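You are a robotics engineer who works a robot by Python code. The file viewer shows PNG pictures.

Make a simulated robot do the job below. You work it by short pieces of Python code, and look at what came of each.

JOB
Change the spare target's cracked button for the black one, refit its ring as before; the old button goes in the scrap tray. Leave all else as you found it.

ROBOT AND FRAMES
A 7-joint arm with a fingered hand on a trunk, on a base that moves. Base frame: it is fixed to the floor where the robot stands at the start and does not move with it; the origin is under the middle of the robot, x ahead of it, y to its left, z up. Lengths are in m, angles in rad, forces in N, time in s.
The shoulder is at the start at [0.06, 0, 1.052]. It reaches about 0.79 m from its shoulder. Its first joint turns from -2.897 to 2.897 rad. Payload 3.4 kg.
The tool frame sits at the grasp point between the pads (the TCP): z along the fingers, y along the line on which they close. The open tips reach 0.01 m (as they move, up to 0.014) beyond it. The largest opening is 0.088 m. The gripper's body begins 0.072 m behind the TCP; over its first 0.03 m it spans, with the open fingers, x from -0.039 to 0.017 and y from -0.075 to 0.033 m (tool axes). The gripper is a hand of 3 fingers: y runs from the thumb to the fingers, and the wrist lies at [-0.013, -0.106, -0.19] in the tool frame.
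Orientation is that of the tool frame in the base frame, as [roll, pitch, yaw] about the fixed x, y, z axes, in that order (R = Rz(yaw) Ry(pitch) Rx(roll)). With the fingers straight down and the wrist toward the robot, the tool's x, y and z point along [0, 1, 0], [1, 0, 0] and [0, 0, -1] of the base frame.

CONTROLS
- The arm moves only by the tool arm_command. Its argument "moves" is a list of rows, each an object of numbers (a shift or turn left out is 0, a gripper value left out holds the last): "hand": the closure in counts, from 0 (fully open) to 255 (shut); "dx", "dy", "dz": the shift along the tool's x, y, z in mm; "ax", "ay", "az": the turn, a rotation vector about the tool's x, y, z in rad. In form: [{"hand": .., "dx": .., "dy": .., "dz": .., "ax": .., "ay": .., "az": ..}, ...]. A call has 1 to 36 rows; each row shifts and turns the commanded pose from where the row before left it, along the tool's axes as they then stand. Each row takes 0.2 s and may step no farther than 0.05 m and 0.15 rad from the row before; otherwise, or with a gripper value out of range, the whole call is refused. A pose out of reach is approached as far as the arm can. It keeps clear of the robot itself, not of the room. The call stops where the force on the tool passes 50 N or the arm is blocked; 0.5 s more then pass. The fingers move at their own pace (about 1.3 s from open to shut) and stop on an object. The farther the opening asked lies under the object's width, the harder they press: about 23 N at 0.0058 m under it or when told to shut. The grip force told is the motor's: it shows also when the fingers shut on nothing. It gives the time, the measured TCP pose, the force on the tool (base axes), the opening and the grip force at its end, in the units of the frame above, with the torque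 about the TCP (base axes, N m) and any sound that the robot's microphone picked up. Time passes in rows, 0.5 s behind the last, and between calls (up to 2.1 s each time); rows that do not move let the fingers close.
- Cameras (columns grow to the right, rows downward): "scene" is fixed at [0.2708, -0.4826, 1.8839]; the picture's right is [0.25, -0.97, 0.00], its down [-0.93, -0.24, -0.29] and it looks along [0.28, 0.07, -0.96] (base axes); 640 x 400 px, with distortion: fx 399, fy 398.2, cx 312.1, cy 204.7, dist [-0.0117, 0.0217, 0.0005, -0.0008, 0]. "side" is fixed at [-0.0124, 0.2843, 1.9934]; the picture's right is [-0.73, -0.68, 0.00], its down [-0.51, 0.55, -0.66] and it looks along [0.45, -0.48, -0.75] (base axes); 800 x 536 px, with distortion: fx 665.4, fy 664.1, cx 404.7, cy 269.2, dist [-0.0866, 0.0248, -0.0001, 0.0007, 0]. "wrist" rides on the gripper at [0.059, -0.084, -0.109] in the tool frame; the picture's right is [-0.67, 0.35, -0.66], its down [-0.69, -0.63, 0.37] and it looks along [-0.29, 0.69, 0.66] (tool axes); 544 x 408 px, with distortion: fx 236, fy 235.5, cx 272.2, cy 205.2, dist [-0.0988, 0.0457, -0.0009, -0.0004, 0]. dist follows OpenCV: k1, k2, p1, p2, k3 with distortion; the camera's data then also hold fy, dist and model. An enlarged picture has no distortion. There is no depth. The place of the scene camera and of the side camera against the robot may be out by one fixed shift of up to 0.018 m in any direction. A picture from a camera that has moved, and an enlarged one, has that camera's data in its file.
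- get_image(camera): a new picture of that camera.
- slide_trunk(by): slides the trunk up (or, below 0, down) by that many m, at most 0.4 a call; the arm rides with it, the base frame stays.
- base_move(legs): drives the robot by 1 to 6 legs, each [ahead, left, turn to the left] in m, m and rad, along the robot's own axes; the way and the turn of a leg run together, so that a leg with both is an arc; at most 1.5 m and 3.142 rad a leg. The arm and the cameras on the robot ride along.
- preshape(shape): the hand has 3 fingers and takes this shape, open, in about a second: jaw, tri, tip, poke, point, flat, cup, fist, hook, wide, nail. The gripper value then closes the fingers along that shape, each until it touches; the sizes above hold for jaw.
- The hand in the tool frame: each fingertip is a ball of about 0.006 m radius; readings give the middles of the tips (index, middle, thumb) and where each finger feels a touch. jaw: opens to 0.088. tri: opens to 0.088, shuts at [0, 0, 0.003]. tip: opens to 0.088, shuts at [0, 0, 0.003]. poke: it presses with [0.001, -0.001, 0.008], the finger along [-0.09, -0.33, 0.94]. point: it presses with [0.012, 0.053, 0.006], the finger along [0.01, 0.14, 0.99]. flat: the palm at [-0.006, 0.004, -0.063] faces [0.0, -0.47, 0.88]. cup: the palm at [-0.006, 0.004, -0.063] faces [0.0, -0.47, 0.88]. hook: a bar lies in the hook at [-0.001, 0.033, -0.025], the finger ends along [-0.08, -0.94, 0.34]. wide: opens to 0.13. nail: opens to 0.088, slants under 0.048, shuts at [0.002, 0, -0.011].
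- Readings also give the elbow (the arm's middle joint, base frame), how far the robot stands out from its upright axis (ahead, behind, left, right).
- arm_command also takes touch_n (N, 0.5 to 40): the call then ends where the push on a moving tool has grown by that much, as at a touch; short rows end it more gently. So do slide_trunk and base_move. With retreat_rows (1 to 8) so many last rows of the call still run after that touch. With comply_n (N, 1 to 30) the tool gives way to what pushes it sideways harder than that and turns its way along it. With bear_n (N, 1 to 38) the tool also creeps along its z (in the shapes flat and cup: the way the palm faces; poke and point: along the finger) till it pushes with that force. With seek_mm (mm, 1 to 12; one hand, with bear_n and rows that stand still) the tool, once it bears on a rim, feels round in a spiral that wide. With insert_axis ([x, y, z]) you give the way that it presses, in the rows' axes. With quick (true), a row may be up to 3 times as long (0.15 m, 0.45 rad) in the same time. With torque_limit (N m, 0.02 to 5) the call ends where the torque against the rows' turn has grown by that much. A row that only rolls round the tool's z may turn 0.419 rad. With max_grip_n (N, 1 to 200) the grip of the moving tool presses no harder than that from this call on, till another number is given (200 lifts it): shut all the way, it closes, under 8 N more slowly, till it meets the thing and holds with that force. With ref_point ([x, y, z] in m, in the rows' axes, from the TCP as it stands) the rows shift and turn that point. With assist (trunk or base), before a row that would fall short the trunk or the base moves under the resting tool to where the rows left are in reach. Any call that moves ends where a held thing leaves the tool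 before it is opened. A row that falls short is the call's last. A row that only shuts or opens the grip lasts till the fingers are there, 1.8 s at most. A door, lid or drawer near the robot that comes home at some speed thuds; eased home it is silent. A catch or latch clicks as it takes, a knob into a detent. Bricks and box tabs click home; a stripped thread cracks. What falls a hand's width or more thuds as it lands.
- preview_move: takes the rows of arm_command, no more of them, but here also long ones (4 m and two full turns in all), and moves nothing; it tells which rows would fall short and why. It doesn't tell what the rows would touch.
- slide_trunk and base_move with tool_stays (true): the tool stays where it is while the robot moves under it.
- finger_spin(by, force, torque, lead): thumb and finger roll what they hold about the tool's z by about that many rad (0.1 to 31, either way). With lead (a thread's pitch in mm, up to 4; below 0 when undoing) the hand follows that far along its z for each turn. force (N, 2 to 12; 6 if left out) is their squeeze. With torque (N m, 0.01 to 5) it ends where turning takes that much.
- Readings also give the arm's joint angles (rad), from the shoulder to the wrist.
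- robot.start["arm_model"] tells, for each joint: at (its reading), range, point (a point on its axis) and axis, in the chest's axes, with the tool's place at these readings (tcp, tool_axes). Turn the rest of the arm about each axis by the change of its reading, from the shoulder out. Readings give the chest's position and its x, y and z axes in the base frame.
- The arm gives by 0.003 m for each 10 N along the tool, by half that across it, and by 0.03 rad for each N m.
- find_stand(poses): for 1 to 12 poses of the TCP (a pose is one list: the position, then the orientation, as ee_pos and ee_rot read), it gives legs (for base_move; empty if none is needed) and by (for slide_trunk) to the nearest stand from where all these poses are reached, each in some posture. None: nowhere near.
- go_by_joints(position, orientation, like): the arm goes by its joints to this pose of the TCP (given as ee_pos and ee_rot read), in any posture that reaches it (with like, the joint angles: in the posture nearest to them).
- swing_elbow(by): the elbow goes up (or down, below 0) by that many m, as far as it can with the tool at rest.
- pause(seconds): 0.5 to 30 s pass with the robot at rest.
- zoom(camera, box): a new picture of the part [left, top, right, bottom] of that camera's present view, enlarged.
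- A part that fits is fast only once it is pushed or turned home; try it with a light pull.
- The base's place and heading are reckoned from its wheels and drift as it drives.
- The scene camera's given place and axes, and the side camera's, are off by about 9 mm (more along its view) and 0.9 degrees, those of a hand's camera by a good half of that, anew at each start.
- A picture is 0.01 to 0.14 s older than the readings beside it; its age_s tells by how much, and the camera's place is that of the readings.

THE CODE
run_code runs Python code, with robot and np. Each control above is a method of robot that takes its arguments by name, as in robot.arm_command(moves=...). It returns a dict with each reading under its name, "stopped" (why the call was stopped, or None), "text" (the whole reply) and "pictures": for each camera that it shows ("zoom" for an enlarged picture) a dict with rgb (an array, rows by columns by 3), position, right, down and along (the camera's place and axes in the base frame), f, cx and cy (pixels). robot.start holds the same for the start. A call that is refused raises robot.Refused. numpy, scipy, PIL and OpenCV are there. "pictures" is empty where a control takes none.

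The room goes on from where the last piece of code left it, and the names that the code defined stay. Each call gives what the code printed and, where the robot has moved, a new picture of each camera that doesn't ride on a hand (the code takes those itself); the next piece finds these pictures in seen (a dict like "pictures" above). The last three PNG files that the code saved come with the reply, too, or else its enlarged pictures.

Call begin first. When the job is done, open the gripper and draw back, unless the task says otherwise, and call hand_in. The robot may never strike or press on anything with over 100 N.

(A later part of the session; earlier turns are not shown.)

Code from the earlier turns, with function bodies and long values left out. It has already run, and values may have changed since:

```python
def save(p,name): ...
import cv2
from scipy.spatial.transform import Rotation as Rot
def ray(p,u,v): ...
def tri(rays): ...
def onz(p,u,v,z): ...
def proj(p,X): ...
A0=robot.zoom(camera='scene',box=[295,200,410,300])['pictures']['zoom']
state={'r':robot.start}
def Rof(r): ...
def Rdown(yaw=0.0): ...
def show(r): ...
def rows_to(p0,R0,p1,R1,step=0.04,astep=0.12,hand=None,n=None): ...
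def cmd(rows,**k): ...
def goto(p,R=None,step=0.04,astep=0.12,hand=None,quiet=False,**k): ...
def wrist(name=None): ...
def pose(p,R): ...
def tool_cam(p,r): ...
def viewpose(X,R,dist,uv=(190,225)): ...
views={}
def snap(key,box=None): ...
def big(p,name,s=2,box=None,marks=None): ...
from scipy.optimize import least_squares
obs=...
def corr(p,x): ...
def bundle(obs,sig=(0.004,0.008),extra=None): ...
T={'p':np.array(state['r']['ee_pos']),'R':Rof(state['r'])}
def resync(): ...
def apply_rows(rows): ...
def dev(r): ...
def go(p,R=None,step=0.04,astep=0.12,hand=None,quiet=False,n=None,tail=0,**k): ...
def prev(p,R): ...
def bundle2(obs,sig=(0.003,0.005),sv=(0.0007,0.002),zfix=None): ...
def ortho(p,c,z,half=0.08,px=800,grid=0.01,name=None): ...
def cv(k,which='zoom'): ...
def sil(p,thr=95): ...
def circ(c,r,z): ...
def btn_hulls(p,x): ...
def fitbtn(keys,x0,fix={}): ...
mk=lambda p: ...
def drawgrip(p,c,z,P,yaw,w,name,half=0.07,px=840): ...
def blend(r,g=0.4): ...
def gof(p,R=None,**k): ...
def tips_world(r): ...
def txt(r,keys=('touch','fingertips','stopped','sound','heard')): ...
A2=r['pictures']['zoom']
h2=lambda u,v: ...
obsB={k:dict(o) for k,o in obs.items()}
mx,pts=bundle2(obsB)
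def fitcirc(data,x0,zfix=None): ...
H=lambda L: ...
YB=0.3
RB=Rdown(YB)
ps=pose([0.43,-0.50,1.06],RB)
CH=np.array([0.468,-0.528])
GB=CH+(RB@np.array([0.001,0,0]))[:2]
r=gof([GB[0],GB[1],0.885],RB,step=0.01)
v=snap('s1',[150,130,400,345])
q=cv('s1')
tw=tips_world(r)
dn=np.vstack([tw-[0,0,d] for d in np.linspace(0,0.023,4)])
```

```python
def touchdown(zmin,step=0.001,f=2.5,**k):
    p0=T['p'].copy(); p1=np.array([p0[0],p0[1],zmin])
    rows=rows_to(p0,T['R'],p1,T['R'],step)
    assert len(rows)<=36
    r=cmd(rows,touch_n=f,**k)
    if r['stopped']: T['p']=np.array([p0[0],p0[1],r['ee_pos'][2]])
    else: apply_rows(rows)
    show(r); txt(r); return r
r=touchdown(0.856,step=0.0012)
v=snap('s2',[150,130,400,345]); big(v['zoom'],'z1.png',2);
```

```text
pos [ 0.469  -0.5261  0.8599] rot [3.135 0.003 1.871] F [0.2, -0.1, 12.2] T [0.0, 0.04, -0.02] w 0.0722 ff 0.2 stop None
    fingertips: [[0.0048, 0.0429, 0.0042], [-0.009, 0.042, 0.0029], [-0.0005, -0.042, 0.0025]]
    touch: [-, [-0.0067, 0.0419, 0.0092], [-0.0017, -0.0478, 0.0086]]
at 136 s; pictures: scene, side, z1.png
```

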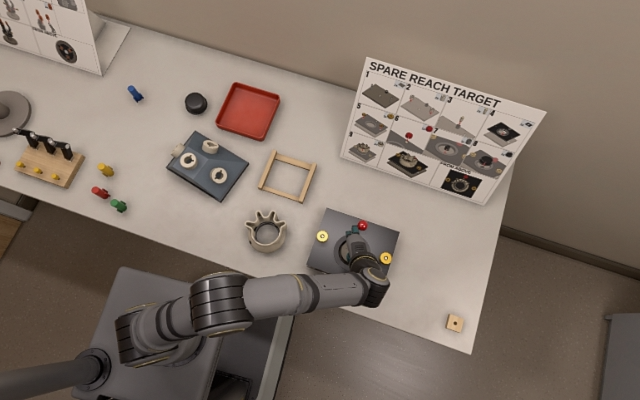

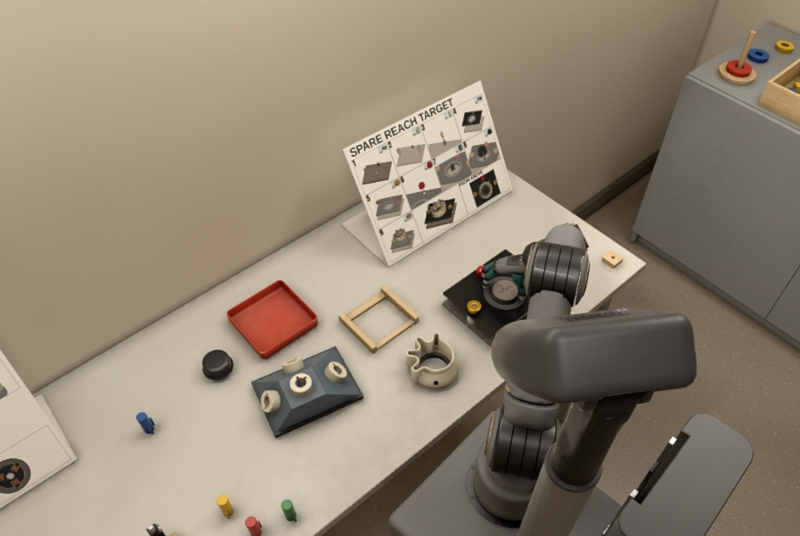

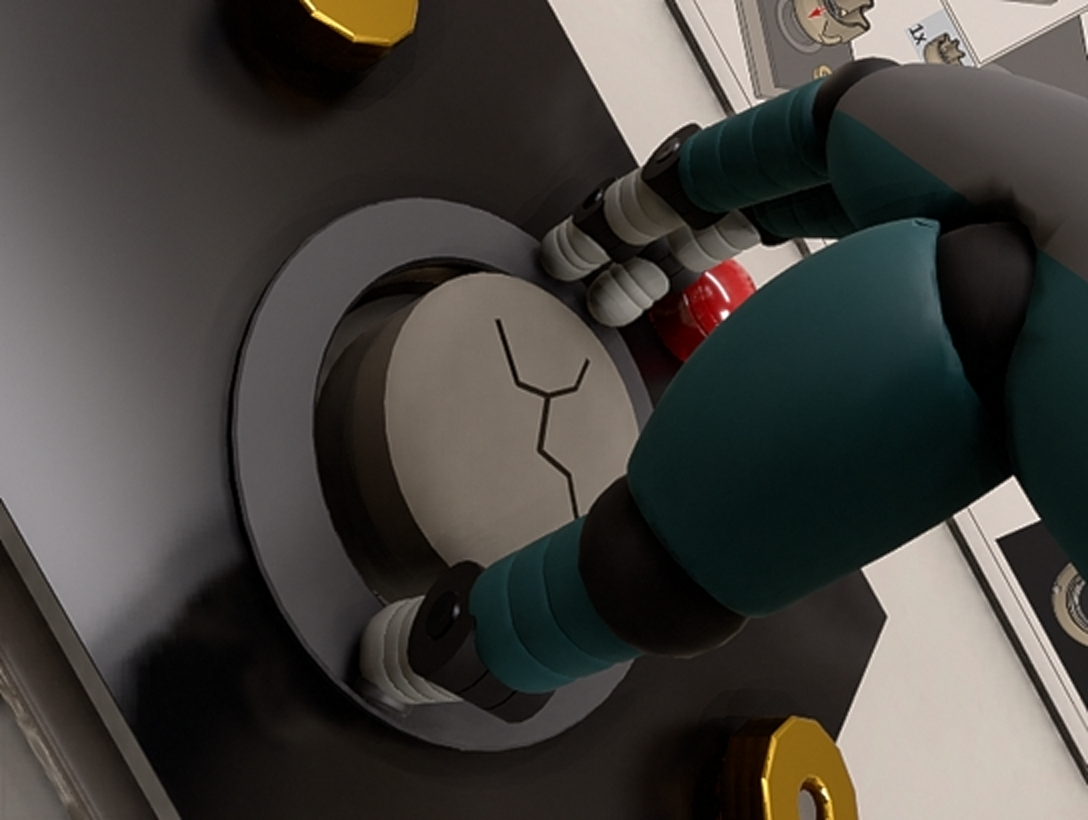

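```python
r=go([T['p'][0],T['p'][1],0.861],n=2,tail=2); txt(r)
r=cmd([dict(hand=255)]+[dict(dx=0)]*4,max_grip_n=7); show(r); txt(r)
v=snap('s3',[150,130,400,345]); big(v['zoom'],'z1.png',2);
```

```text
pos [ 0.4685 -0.5263  0.8602] rot [3.136 0.002 1.869] F [0.8, 0.2, 4.8] T [0.02, -0.01, 0.01] w 0.0723 ff 0.2 stop None
   dev [ 0.7  0.6 -0.8] [-0.001 -0.003 -0.002]
    mean force: [0.46, 0.76, 3.42]
    fingertips: [[0.0048, 0.0429, 0.0042], [-0.009, 0.042, 0.0029], [0.0003, -0.0424, 0.0029]]
pos [ 0.4675 -0.5268  0.8601] rot [3.132 0.002 1.869] F [-0.1, 0.6, 3.5] T [0.04, -0.08, 0.02] w 0.0547 ff 0.0 stop None
    mean force: [-0.02, 0.15, 3.19]
    fingertips: [[0.0047, 0.0277, 0.0044], [-0.0102, 0.0415, 0.0032], [0.0001, -0.0323, 0.0033]]
at 139 s; pictures: scene, side, z1.png
```

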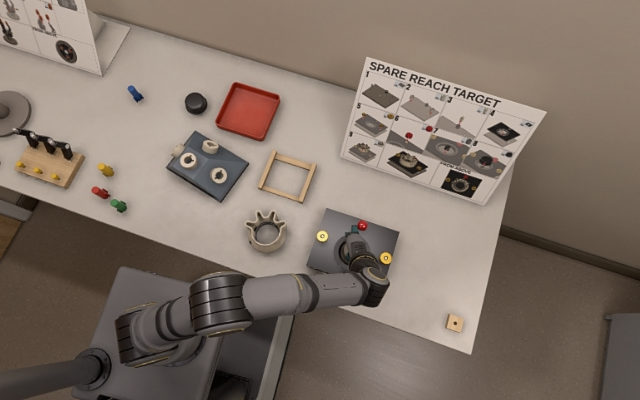

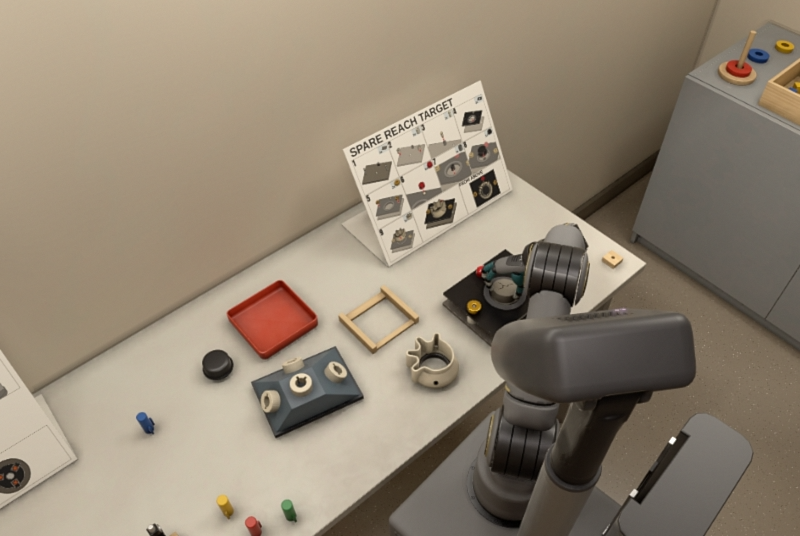

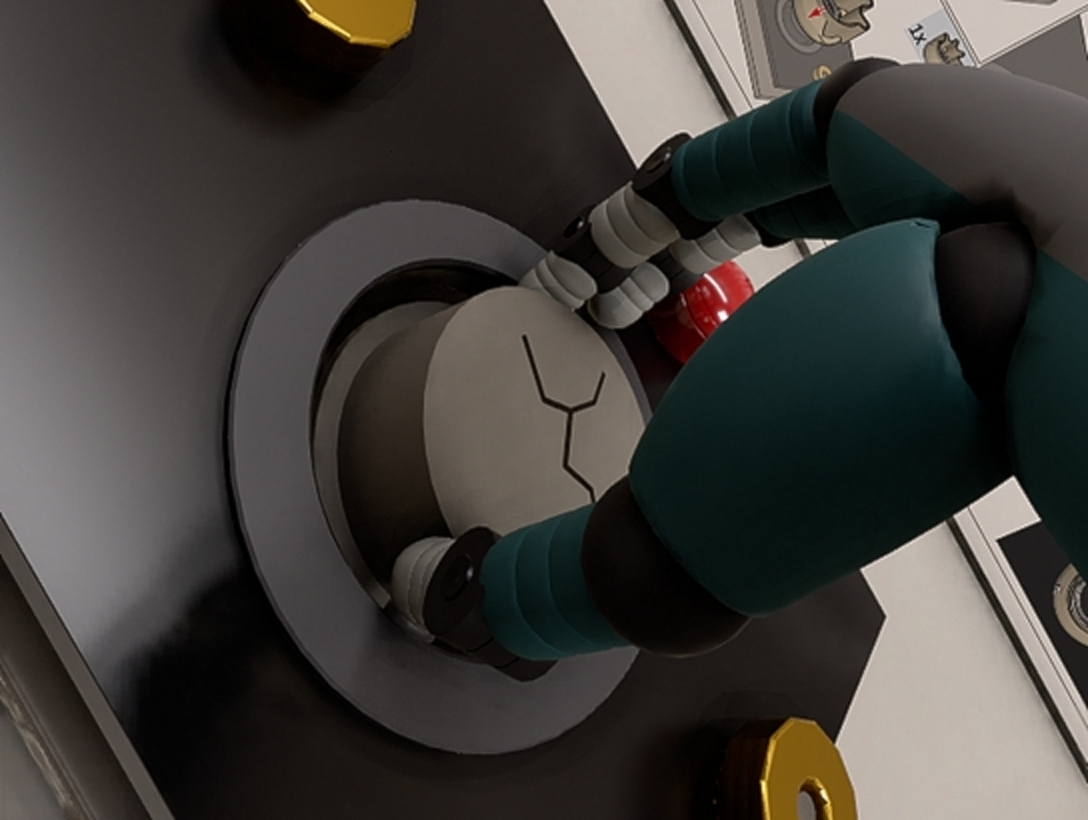

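```python
r=cmd([dict(hand=50)]*3); show(r); txt(r)
r=go([T['p'][0],T['p'][1],0.8635],n=2,tail=3); txt(r)
v=snap('s4',[150,130,400,345]); big(v['zoom'],'z1.png',2);
```

```text
pos [ 0.4658 -0.5239  0.8619] rot [3.134 0.    1.871] F [0.3, 0.1, 0.6] T [-0.03, 0.03, -0.01] w 0.0718 ff 0.0 stop None
    mean force: [-0.42, 0.83, 1.0]
    fingertips: [[0.005, 0.0404, 0.0024], [-0.0102, 0.0415, 0.0032], [-0.0002, -0.0418, 0.0029]]
pos [ 0.4681 -0.5255  0.8631] rot [3.134 0.    1.871] F [0.0, 0.7, 0.0] T [0.04, -0.01, 0.0] w 0.0715 ff 0.1 stop None
   dev [ 0.3  1.4 -0.4] [ 0.002 -0.005  0.   ]
    mean force: [-0.27, -0.09, 0.09]
    fingertips: [[0.005, 0.0404, 0.0024], [-0.0102, 0.0415, 0.0032], [-0.0002, -0.0418, 0.0029]]
at 144 s; pictures: scene, side, z1.png
```

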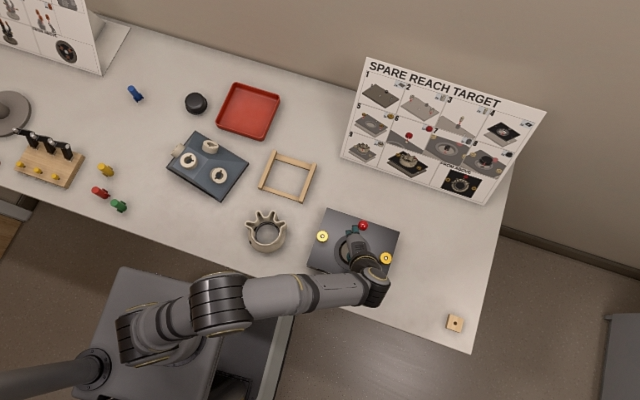

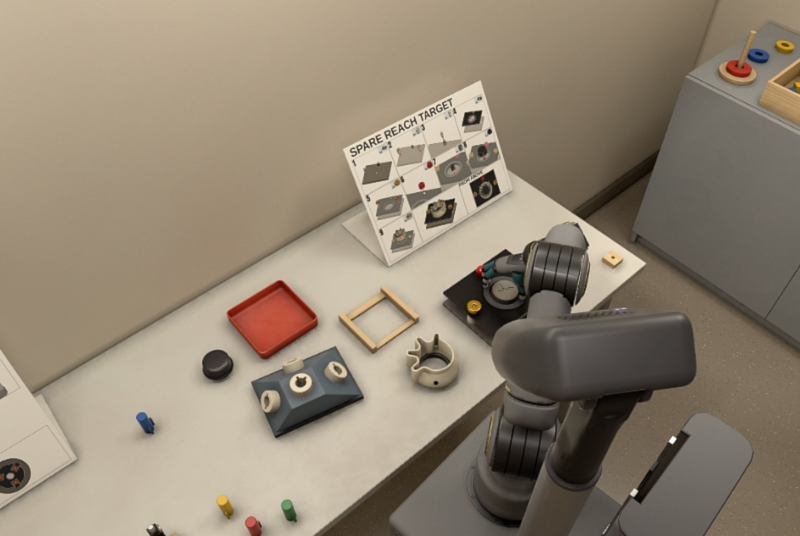

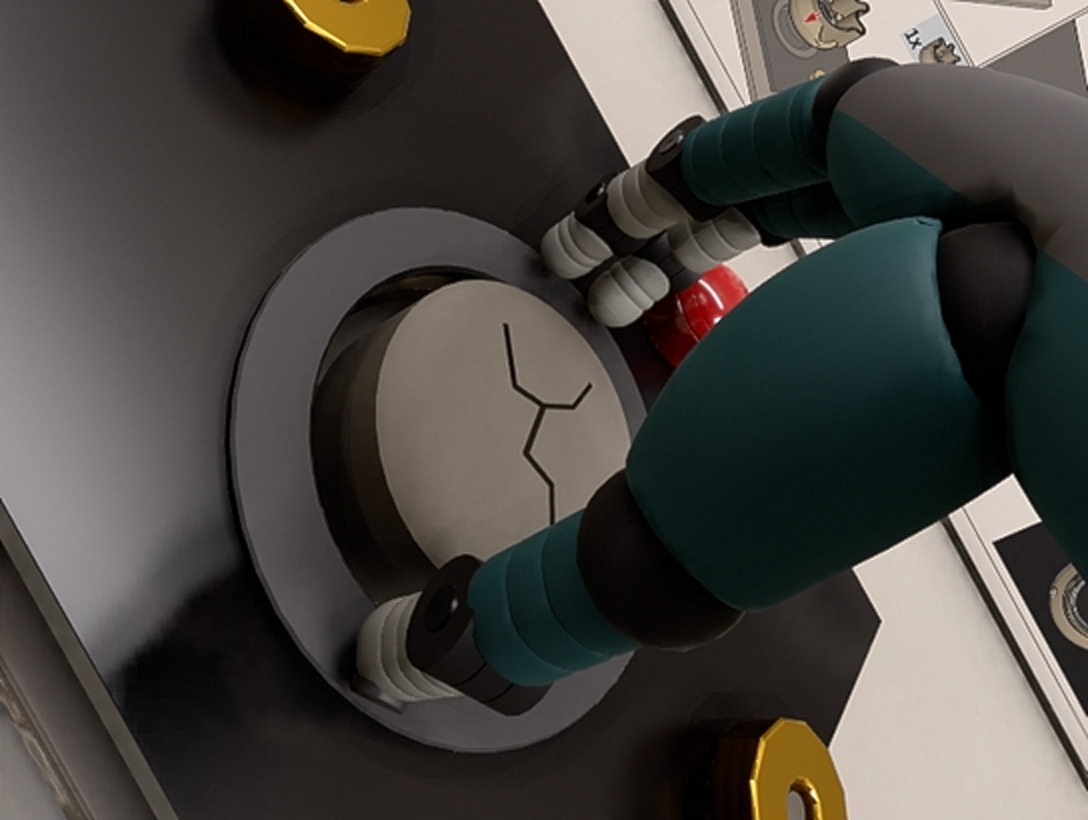

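```python
def camtool(k):
    # tool pose implied by the camera's reported pose
    p=views[k]['full']; Rw=np.c_[p['right'],p['down'],p['along']]
    Rt=Rw@RcN.T; return np.array(p['position'])-Rt@pcN, Rt
pcs=[];Rcs=[]
for k,v in views.items():
    p=v['full']; pcs.append(v['R'].T@(p['position']-v['pos'])); Rcs.append(v['R'].T@np.c_[p['right'],p['down'],p['along']])
pcN=np.mean(pcs,0); RcN=Rot.from_matrix(np.array(Rcs)).mean().as_matrix(); print(pcN,np.std(pcs,0))
x=fitcirc({'s4':H([(377,410),(470,280),(560,305),(410,530),(400,322),(615,385)])},[0.468,-0.527,0.86,0.029],zfix=0.8607)
x2=fitcirc({'s4':H([(231,440),(410,208),(290,262),(470,750),(300,644),(590,700),(520,240)])},[0.468,-0.527,0.86,0.048],zfix=0.851)
pt,Rt=camtool('s4'); print(pt, Rt.T@(np.r_[x[:2],0.8607]-pt), Rt.T@(np.r_[x2[:2],0.851]-pt))
```

```text
[ 0.0595 -0.0836 -0.1101] [0.0008 0.0012 0.0008]
[ 0.4721 -0.5306  0.8607  0.0302] rms mm 0.44
[ 0.4716 -0.5303  0.851   0.0489] rms mm 0.28
[ 0.4693 -0.5268  0.8635] [-0.0045  0.0015  0.0028] [-0.0041  0.001   0.0125]
at 144 s; pictures: none, as the robot has not moved
```

```python
def fitR(k,uvs,rad,z0):
    q=cv(k)
    def res(x): return np.array([(np.hypot(*(onz(q,*uv,x[2])[:2]-x[:2]))-rad)*1000 for uv in uvs])
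    c=np.mean([onz(q,*uv,z0) for uv in uvs],0)
    s=least_squares(res,[c[0],c[1],z0],x_scale=0.001); pt,Rt=camtool(k)
    print('world',s.x,'tool',Rt.T@(s.x-pt),'rms',np.sqrt(np.mean(s.fun**2)).round(2)); return s.x,Rt.T@(s.x-pt)
fitR('s4',H([(231,440),(410,208),(290,262),(470,750),(300,644),(590,700),(520,240)]),0.048,0.851)
fitR('s4',H([(377,410),(470,280),(560,305),(410,530),(400,322),(615,385)]),0.0289,0.861)
def nuts(p):
    im=p['rgb'].astype(int); out=[]
    m=((im[...,0]>170)&(im[...,0]-im[...,2]>70)&(im[...,1]>120)).astype(np.uint8)
    n,l,st,c=cv2.connectedComponentsWithStats(m)
    return [(c[i].round(1),int(st[i,4])) for i in range(1,n) if st[i,4]>300]
A3=robot.zoom(camera='scene',box=[295,200,410,300])['pictures']['zoom']; print(nuts(A0),nuts(A2),nuts(A3))
r=go(T['p']+RB@np.array([-0.0015,0,0.0007]),n=2,tail=2); txt(r)
for h in [70,84]:
    r=cmd([dict(hand=h)]*3); show(r); txt(r)
v=snap('s5',[150,130,400,345]); big(v['zoom'],'z1.png',2);
```

```text
world [ 0.4697 -0.5298  0.8532] tool [-0.003  -0.0005  0.0103] rms 0.28
world [ 0.4677 -0.5292  0.8654] tool [-0.0019 -0.0022 -0.0019] rms 0.42
[(array([199.8, 143.2]), 1266), (array([451.6, 230. ]), 1328)] [(array([199.9, 143.2]), 1267), (array([451.6, 230. ]), 1329)] [(array([199.9, 143.2]), 1263), (array([451.7, 230. ]), 1325)]
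pos [ 0.4694 -0.5277  0.8622] rot [3.132 0.001 1.872] F [-0.4, 0.8, 0.1] T [0.01, -0.01, 0.01] w 0.0715 ff 0.1 stop None
   dev [ 1.1  0.6 -0.6] [ 0.001 -0.007  0.001]
    mean force: [-0.12, -0.13, -0.16]
    fingertips: [[0.005, 0.0404, 0.0024], [-0.0102, 0.0415, 0.0032], [-0.0002, -0.0418, 0.0029]]
pos [ 0.4694 -0.5277  0.8623] rot [3.132 0.001 1.872] F [0.0, -0.3, 0.2] T [0.02, -0.05, 0.04] w 0.0647 ff 0.0 stop None
    mean force: [0.05, 0.01, 0.31]
    fingertips: [[0.0045, 0.0379, 0.0032], [-0.0096, 0.0382, 0.0039], [-0.0004, -0.0378, 0.0033]]
pos [ 0.4694 -0.5277  0.8623] rot [3.131 0.    1.871] F [-0.1, -0.4, 0.6] T [0.0, -0.03, -0.02] w 0.0598 ff 0.1 stop None
    mean force: [0.27, -0.24, 0.01]
    fingertips: [[0.0045, 0.035, 0.003], [-0.009, 0.0352, 0.0028], [0.0003, -0.0363, 0.0028]]
at 148 s; pictures: scene, side, z1.png
```

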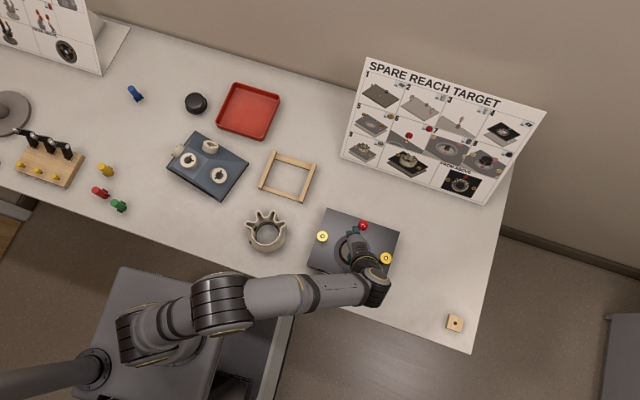

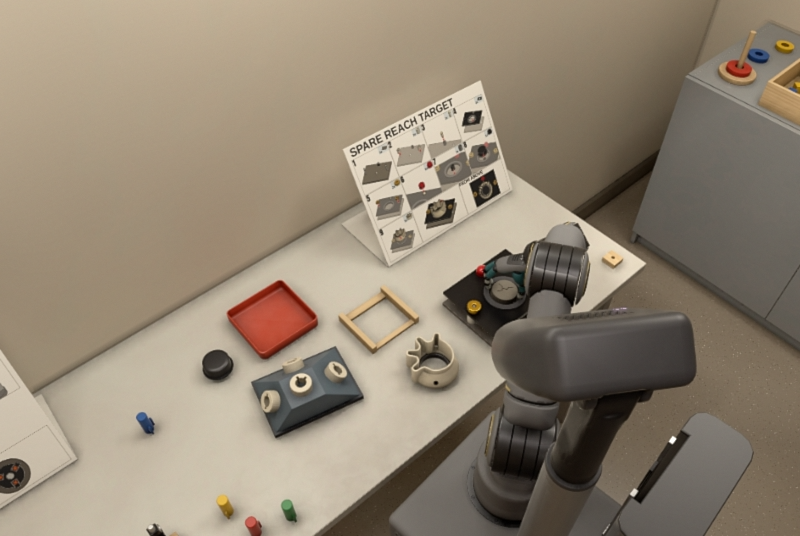

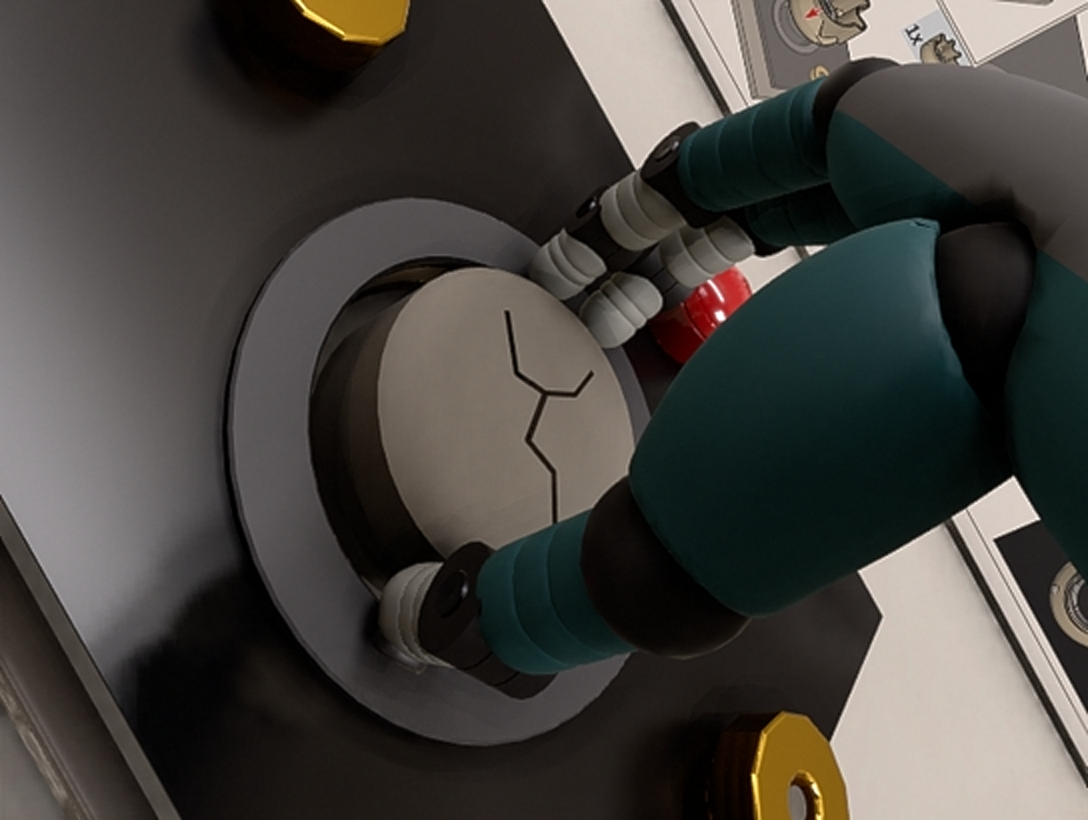

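```python
r=cmd([dict(hand=255)]+[dict(dx=0)]*3,max_grip_n=8); show(r); txt(r)
v=snap('s6',[150,130,400,345]); big(v['zoom'],'z1.png',2);
```

```text
pos [ 0.4694 -0.5277  0.8623] rot [3.135 0.    1.873] F [-0.2, -0.1, 0.7] T [-0.01, -0.03, 0.03] w 0.0442 ff 7.6 stop None
    mean force: [0.03, -0.24, 0.25]
    fingertips: [[0.005, 0.0287, 0.003], [-0.0103, 0.0263, 0.0031], [-0.0002, -0.0301, 0.0024]]
    touch: [[0.0058, 0.0257, 0.0024], [-0.0079, 0.0242, 0.0032], [-0.0004, -0.0286, 0.0032]]
at 150 s; pictures: scene, side, z1.png
```

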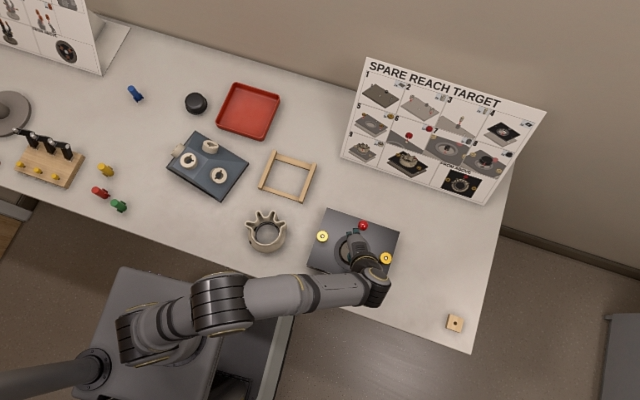

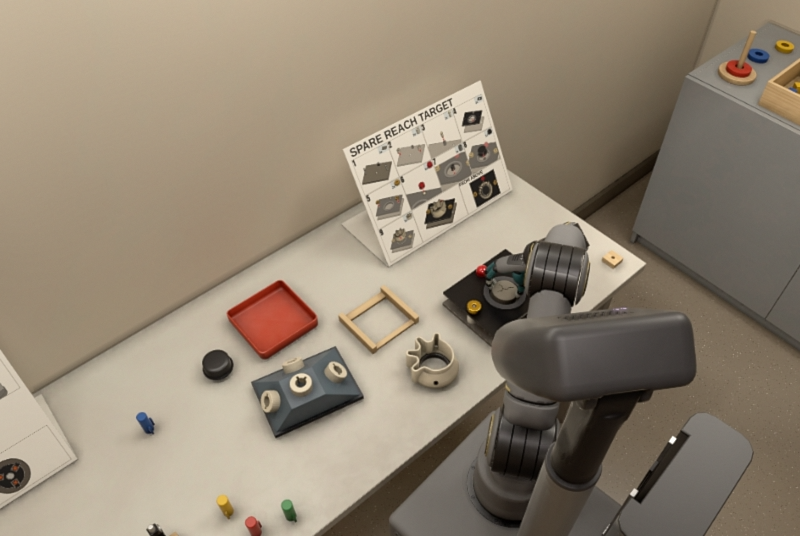

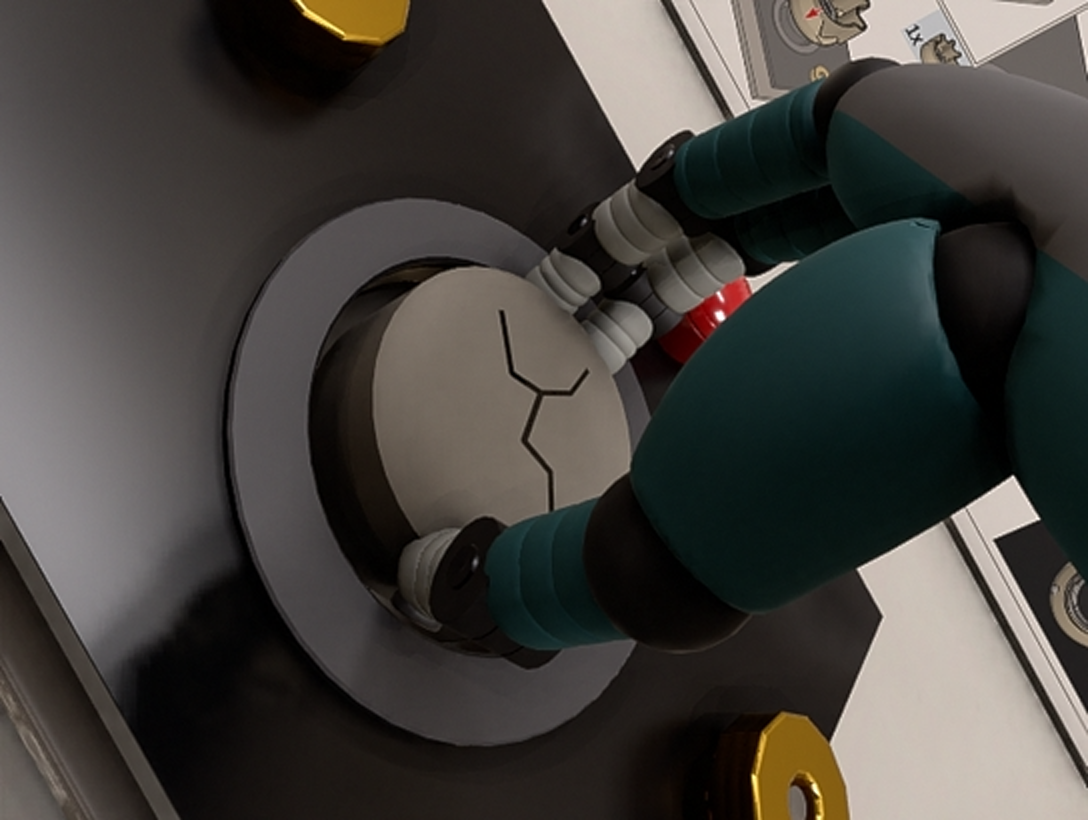

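```python
Pb=T['p'].copy()
for i in range(3):
    r=go(T['p']+[0,0,0.008],step=0.001,tail=2,touch_n=3); txt(r)
    if r['stopped'] or r['force'][2]<-2.5: break
v=snap('s7',[150,130,400,345]); big(v['zoom'],'z1.png',2);
```

```text
pos [ 0.4698 -0.5277  0.8694] rot [3.135 0.    1.873] F [-0.1, -0.4, -0.1] T [-0.01, 0.02, 0.0] w 0.0443 ff 7.7 stop None
   dev [ 1.5  0.6 -1.4] [ 0.002 -0.004  0.002]
    mean force: [0.4, 0.45, -0.67]
    fingertips: [[0.005, 0.0287, 0.003], [-0.0103, 0.0263, 0.0031], [-0.0002, -0.0301, 0.0024]]
    touch: [[0.0046, 0.0265, 0.0032], [-0.0091, 0.0239, 0.0029], [0.0, -0.0296, 0.0033]]
pos [ 0.4691 -0.5284  0.8776] rot [3.135 0.    1.869] F [-0.8, 0.7, -1.1] T [-0.01, 0.01, -0.02] w 0.0439 ff 7.2 stop None
   dev [ 0.8 -0.1 -1.2] [ 0.002 -0.004 -0.002]
    mean force: [-0.04, 0.1, -0.49]
    fingertips: [[0.0054, 0.0284, 0.0038], [-0.0094, 0.0267, 0.0031], [-0.001, -0.0312, 0.0024]]
    touch: [[0.0051, 0.0267, 0.0031], [-0.0078, 0.0234, 0.0039], [0.0004, -0.0294, 0.0024]]
pos [ 0.4677 -0.5287  0.8852] rot [ 3.134 -0.002  1.872] F [0.3, 0.0, -0.7] T [-0.03, 0.01, 0.0] w 0.0439 ff 8.5 stop None
   dev [-0.6 -0.4 -1.6] [ 0.004 -0.004  0.001]
    mean force: [0.07, -0.22, -0.09]
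    fingertips: [[0.0054, 0.0284, 0.0038], [-0.0094, 0.0267, 0.0031], [-0.001, -0.0312, 0.0024]]
    touch: [[0.0054, 0.026, 0.004], [-0.0078, 0.0228, 0.004], [0.0001, -0.0307, 0.0027]]
at 157 s; pictures: scene, side, z1.png
```

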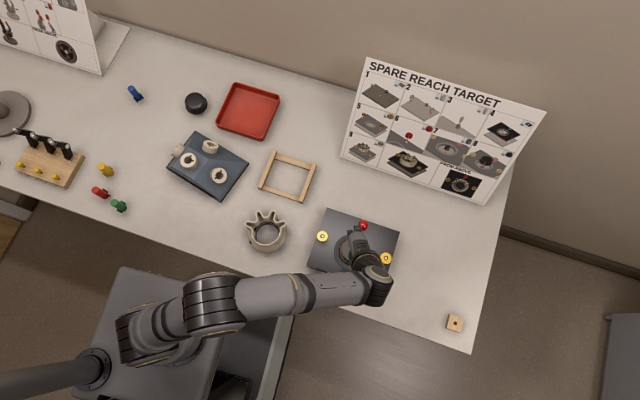

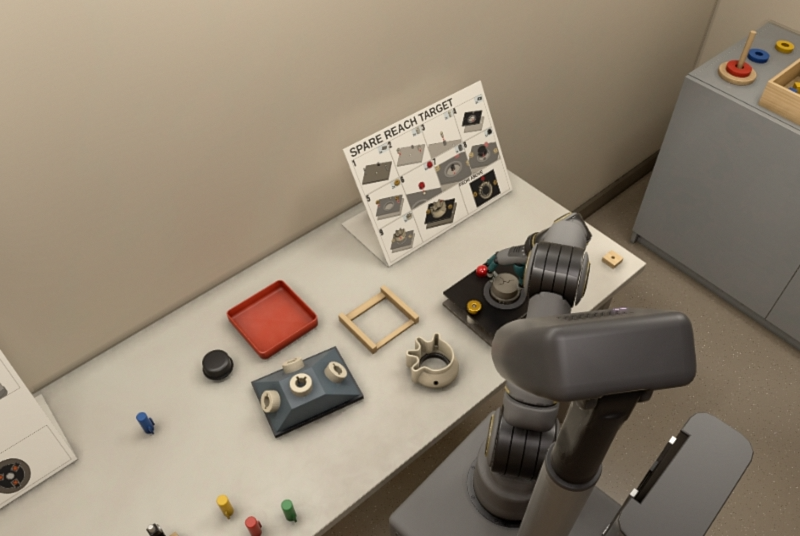

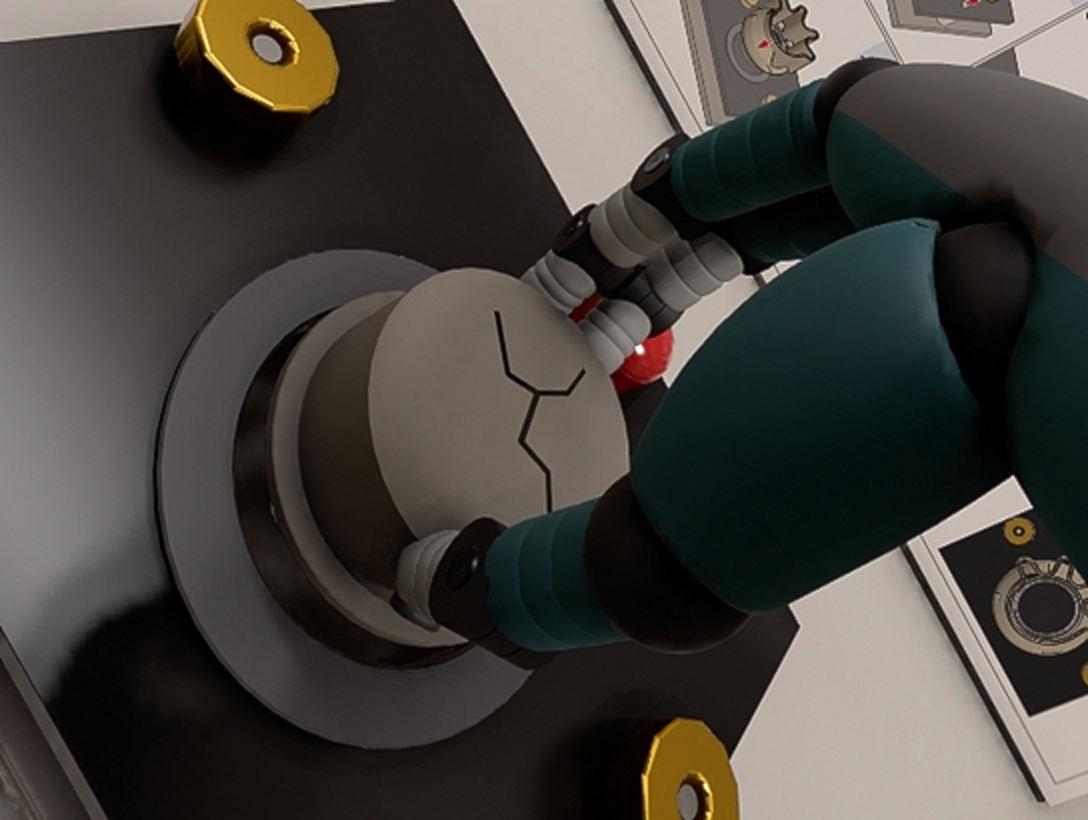

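```python
r=go(T['p']+[0,0,0.03],step=0.002,touch_n=3)
v=snap('s8',[150,130,400,345])
r=go(T['p']+[0,0,0.045],step=0.008); txt(r)
v=snap('s9',[100,150,350,365]); big(v['zoom'],'z1.png',2);
r=robot.zoom(camera='side',box=[445,225,555,335]); save(r['pictures']['zoom'],'z3.png')
```

```text
pos [ 0.4689 -0.5273  0.9154] rot [ 3.134 -0.002  1.872] F [0.7, -0.4, -1.0] T [0.01, 0.0, -0.03] w 0.0439 ff 8.2 stop None
   dev [ 0.6  1.  -1.4] [ 0.004 -0.004  0.001]
pos [ 0.4675 -0.5284  0.9615] rot [ 3.134 -0.001  1.872] F [-0.7, -0.3, -1.1] T [-0.02, 0.01, -0.02] w 0.0439 ff 8.4 stop None
   dev [-0.8 -0.1 -0.3] [ 0.003 -0.004  0.001]
    fingertips: [[0.0054, 0.0284, 0.0038], [-0.0094, 0.0267, 0.0031], [0.0011, -0.0309, 0.0036]]
    touch: [[0.0042, 0.0258, 0.0041], [-0.0084, 0.0242, 0.0035], [0.001, -0.0304, 0.002]]
at 162 s; pictures: scene, side, z1.png, z3.png
```

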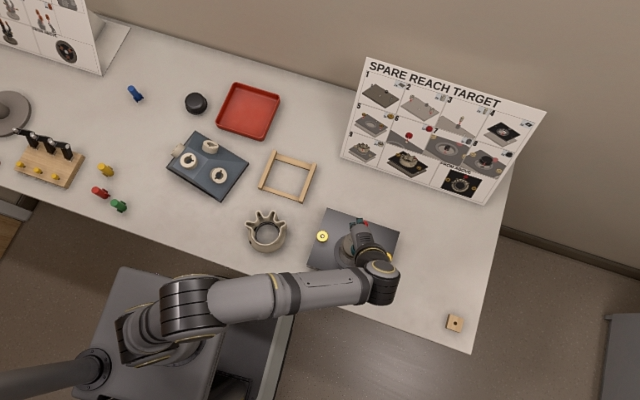

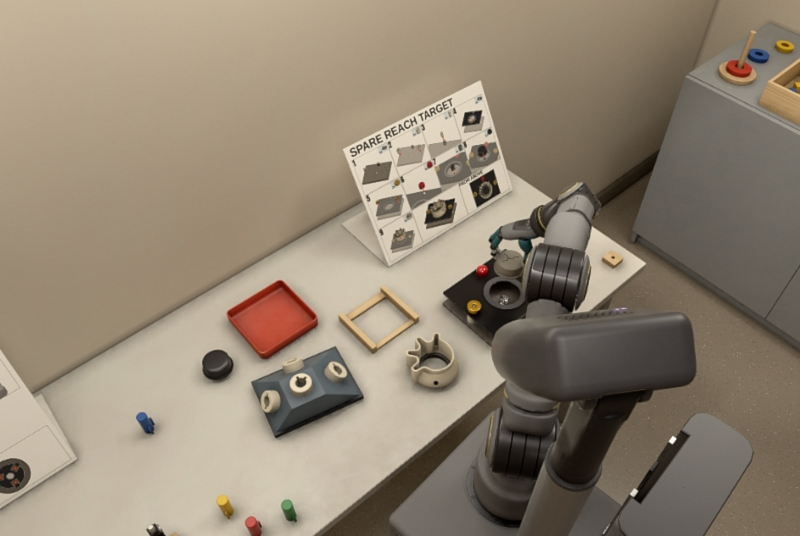

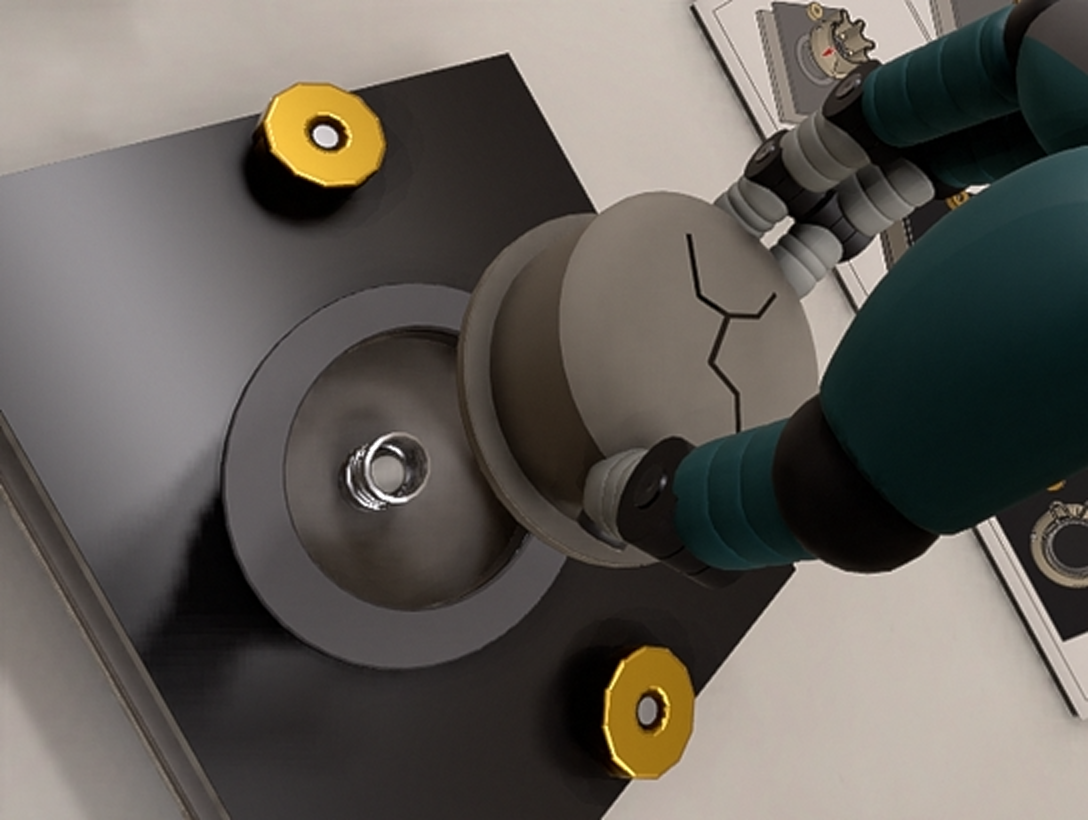

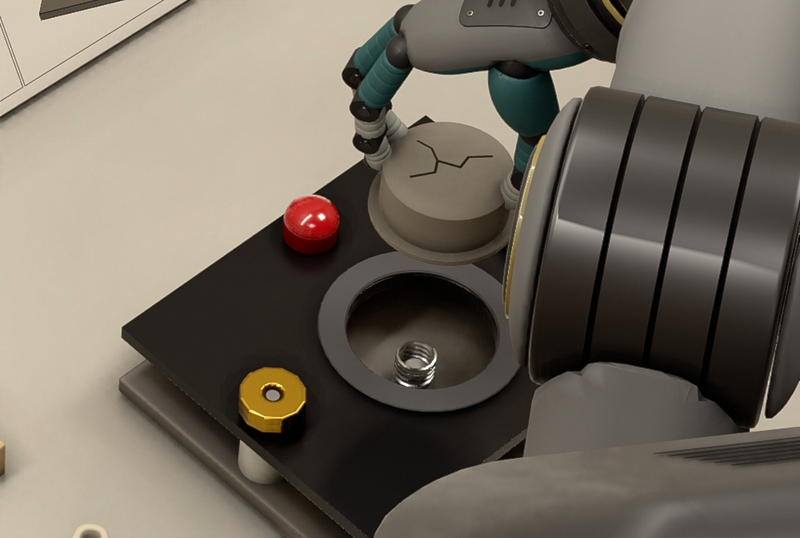

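```python
print(prev([0.62,-0.33,0.96],RB))
r=go([0.62,-0.33,0.96],step=0.015); txt(r)
print(prev([0.79,-0.15,0.93],RB))
r=go([0.79,-0.15,0.93],step=0.015); txt(r)
v=snap('t1',[60,110,390,370]); 
q=cv('t1'); TC=np.array([0.805,-0.147])
big(v['zoom'],'z1.png',2,marks=[(proj(q,circ(TC,0.034,0.804)),(0,255,0))]);
```

```text
every row is in reach
pos [ 0.621  -0.3285  0.9606] rot [ 3.134 -0.001  1.872] F [0.3, 0.0, 0.0] T [0.02, 0.04, 0.0] w 0.0439 ff 7.9 stop None
   dev [1.  1.5 0.6] [ 0.003 -0.004  0.001]
    fingertips: [[0.0062, 0.0281, 0.0032], [-0.0094, 0.0267, 0.0031], [0.0011, -0.0309, 0.0036]]
    touch: [[0.0056, 0.0263, 0.0039], [-0.0083, 0.0245, 0.0032], [0.0006, -0.0293, 0.0031]]
every row is in reach
pos [ 0.7895 -0.1467  0.9322] rot [3.133 0.    1.872] F [0.6, -0.6, -1.3] T [0.02, -0.02, -0.01] w 0.0439 ff 8.0 stop None
   dev [-0.5  3.3  2.2] [ 0.002 -0.006  0.001]
    fingertips: [[0.0062, 0.0281, 0.0032], [-0.0094, 0.0267, 0.0031], [0.0011, -0.0309, 0.0036]]
    touch: [[0.0064, 0.0258, 0.0026], [-0.0082, 0.0239, 0.0028], [0.0016, -0.0305, 0.0036]]
at 170 s; pictures: scene, side, z1.png
```

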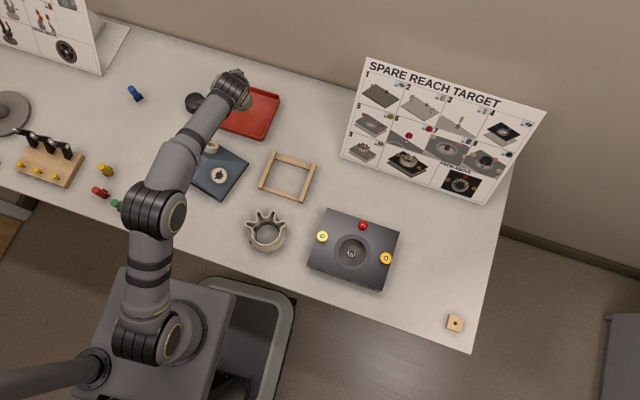

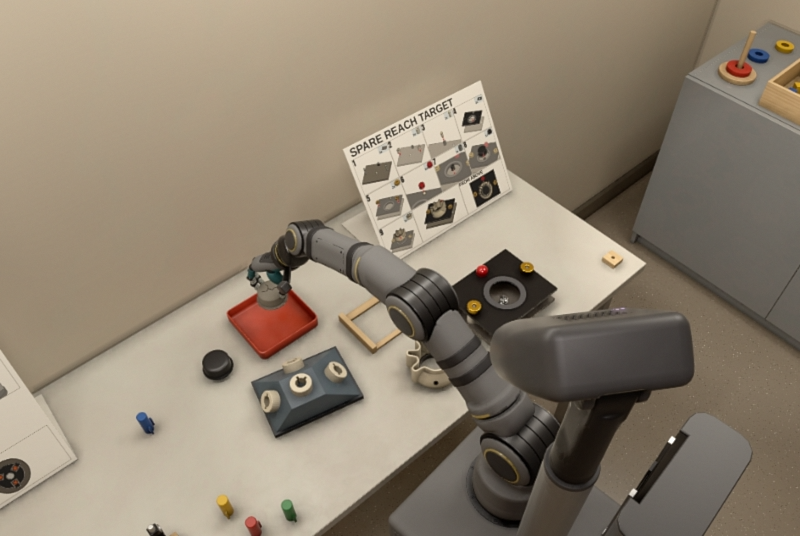

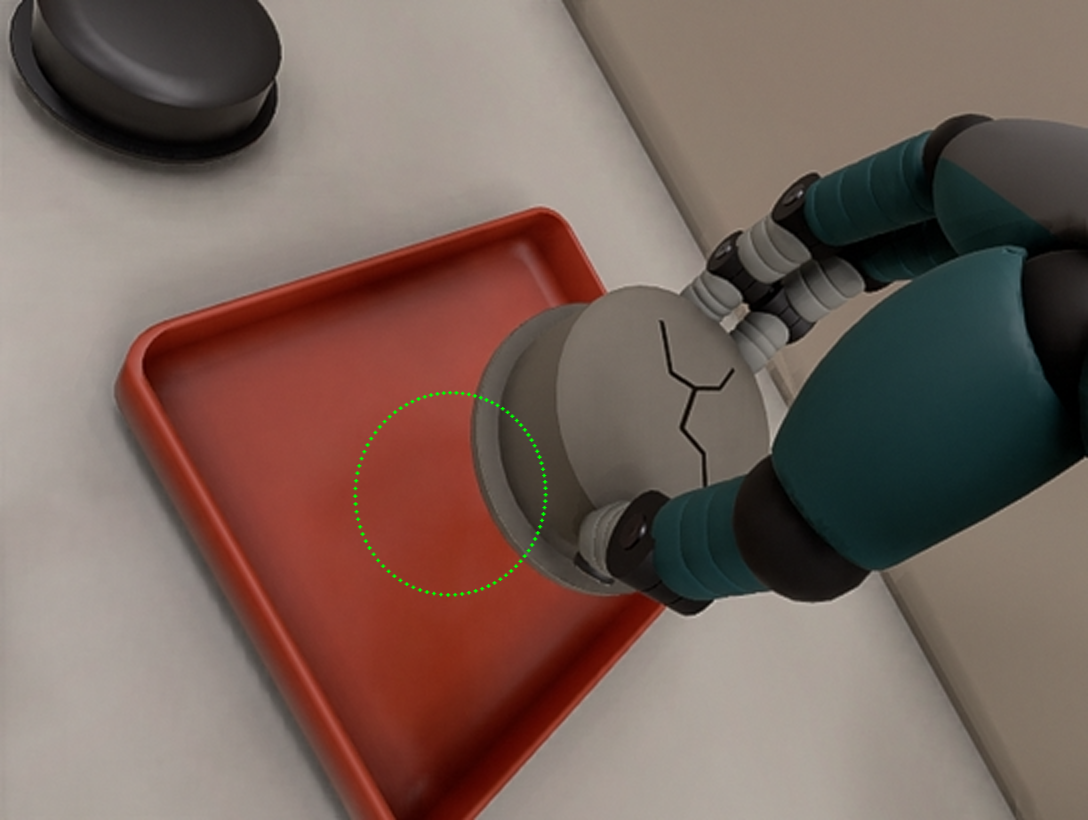

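```python
blend(r)
print(prev([TC[0],TC[1],0.83],RB))
r=gof([TC[0],TC[1],0.86],RB,step=0.012)
r=touchdown(0.822,step=0.0012,f=2.0)
v=snap('t2',[60,110,390,370]); big(v['zoom'],'z1.png',2);
```

```text
every row is in reach
pos [ 0.8058 -0.147   0.8613] rot [-3.139  0.001  1.873] F [-0.3, 0.4, 0.1] T [-0.04, 0.01, 0.0] w 0.0444 ff 8.2 stop None
   dev [0.8 0.  1.3] [-0.002  0.002  0.002]
pos [ 0.8047 -0.1461  0.8374] rot [-3.139  0.001  1.873] F [0.1, 1.0, -1.0] T [0.01, 0.01, 0.02] w 0.0443 ff 7.8 stop stopped in row 22: the force on the tool changed by as much as was asked; the commanded pose now lies on the row's line, as far along as the tool got
    fingertips: [[0.0057, 0.0284, 0.0025], [-0.0092, 0.0257, 0.0029], [0.0007, -0.0301, 0.0029]]
    touch: [[0.006, 0.0254, 0.0025], [-0.0081, 0.0247, 0.0039], [0.0002, -0.03, 0.0031]]
    stopped in row 22: the force on the tool changed by as much as was asked; the commanded pose now lies on the row's line, as far along as the tool got
at 177 s; pictures: scene, side, z1.png
```

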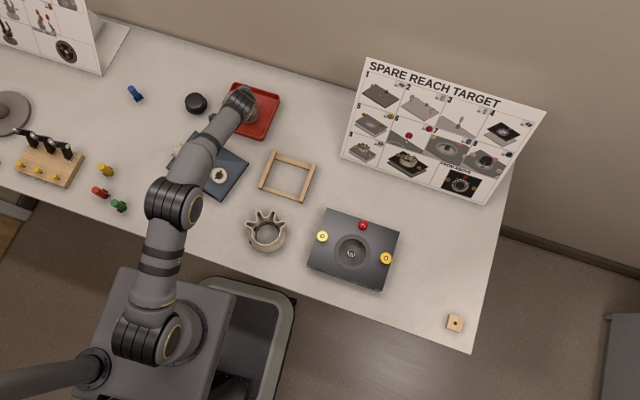

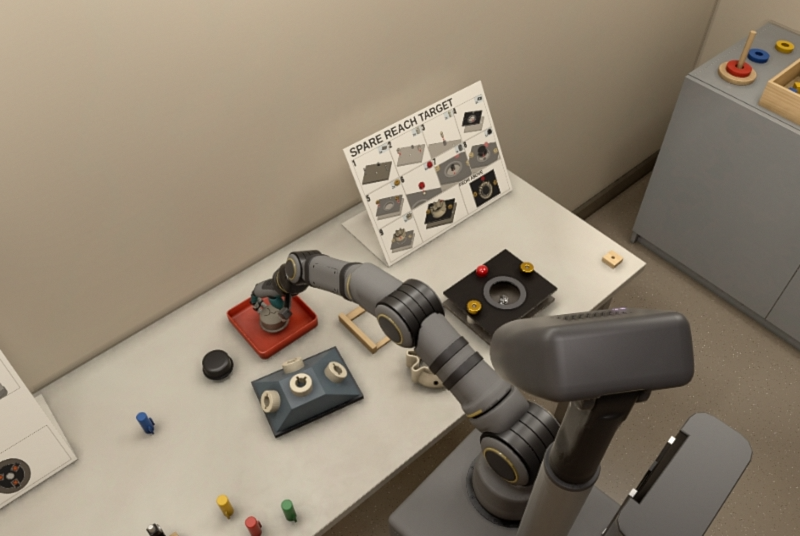

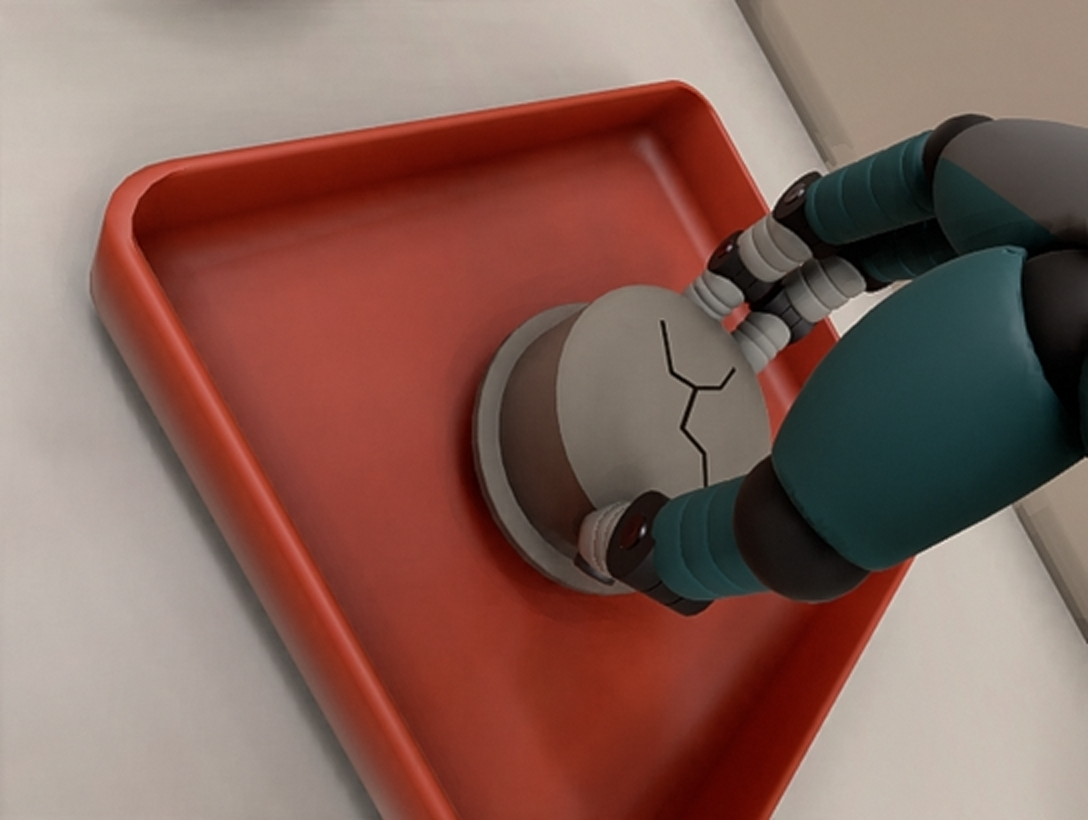

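```python
def probe(dz=0.001,nmax=8,fmax=2.0,tail=4):
    for i in range(nmax):
        r=go(T['p']-[0,0,dz],n=1,tail=tail,quiet=True)
        mf=np.array(r['mean force']); print(round(T['p'][2],4),r['ee_pos'],mf,r['torque'],[l for l in r['text'].split('\n') if 'heard' in l])
        if mf[2]>fmax or r['stopped']: break
    return r
r=probe(0.001,8,1.2)
```

```text
0.8364 [0.8045, -0.1466, 0.8371] [ 0.33 -0.27  1.98] [0.02, -0.01, -0.01] []
at 178 s; pictures: scene, side
```

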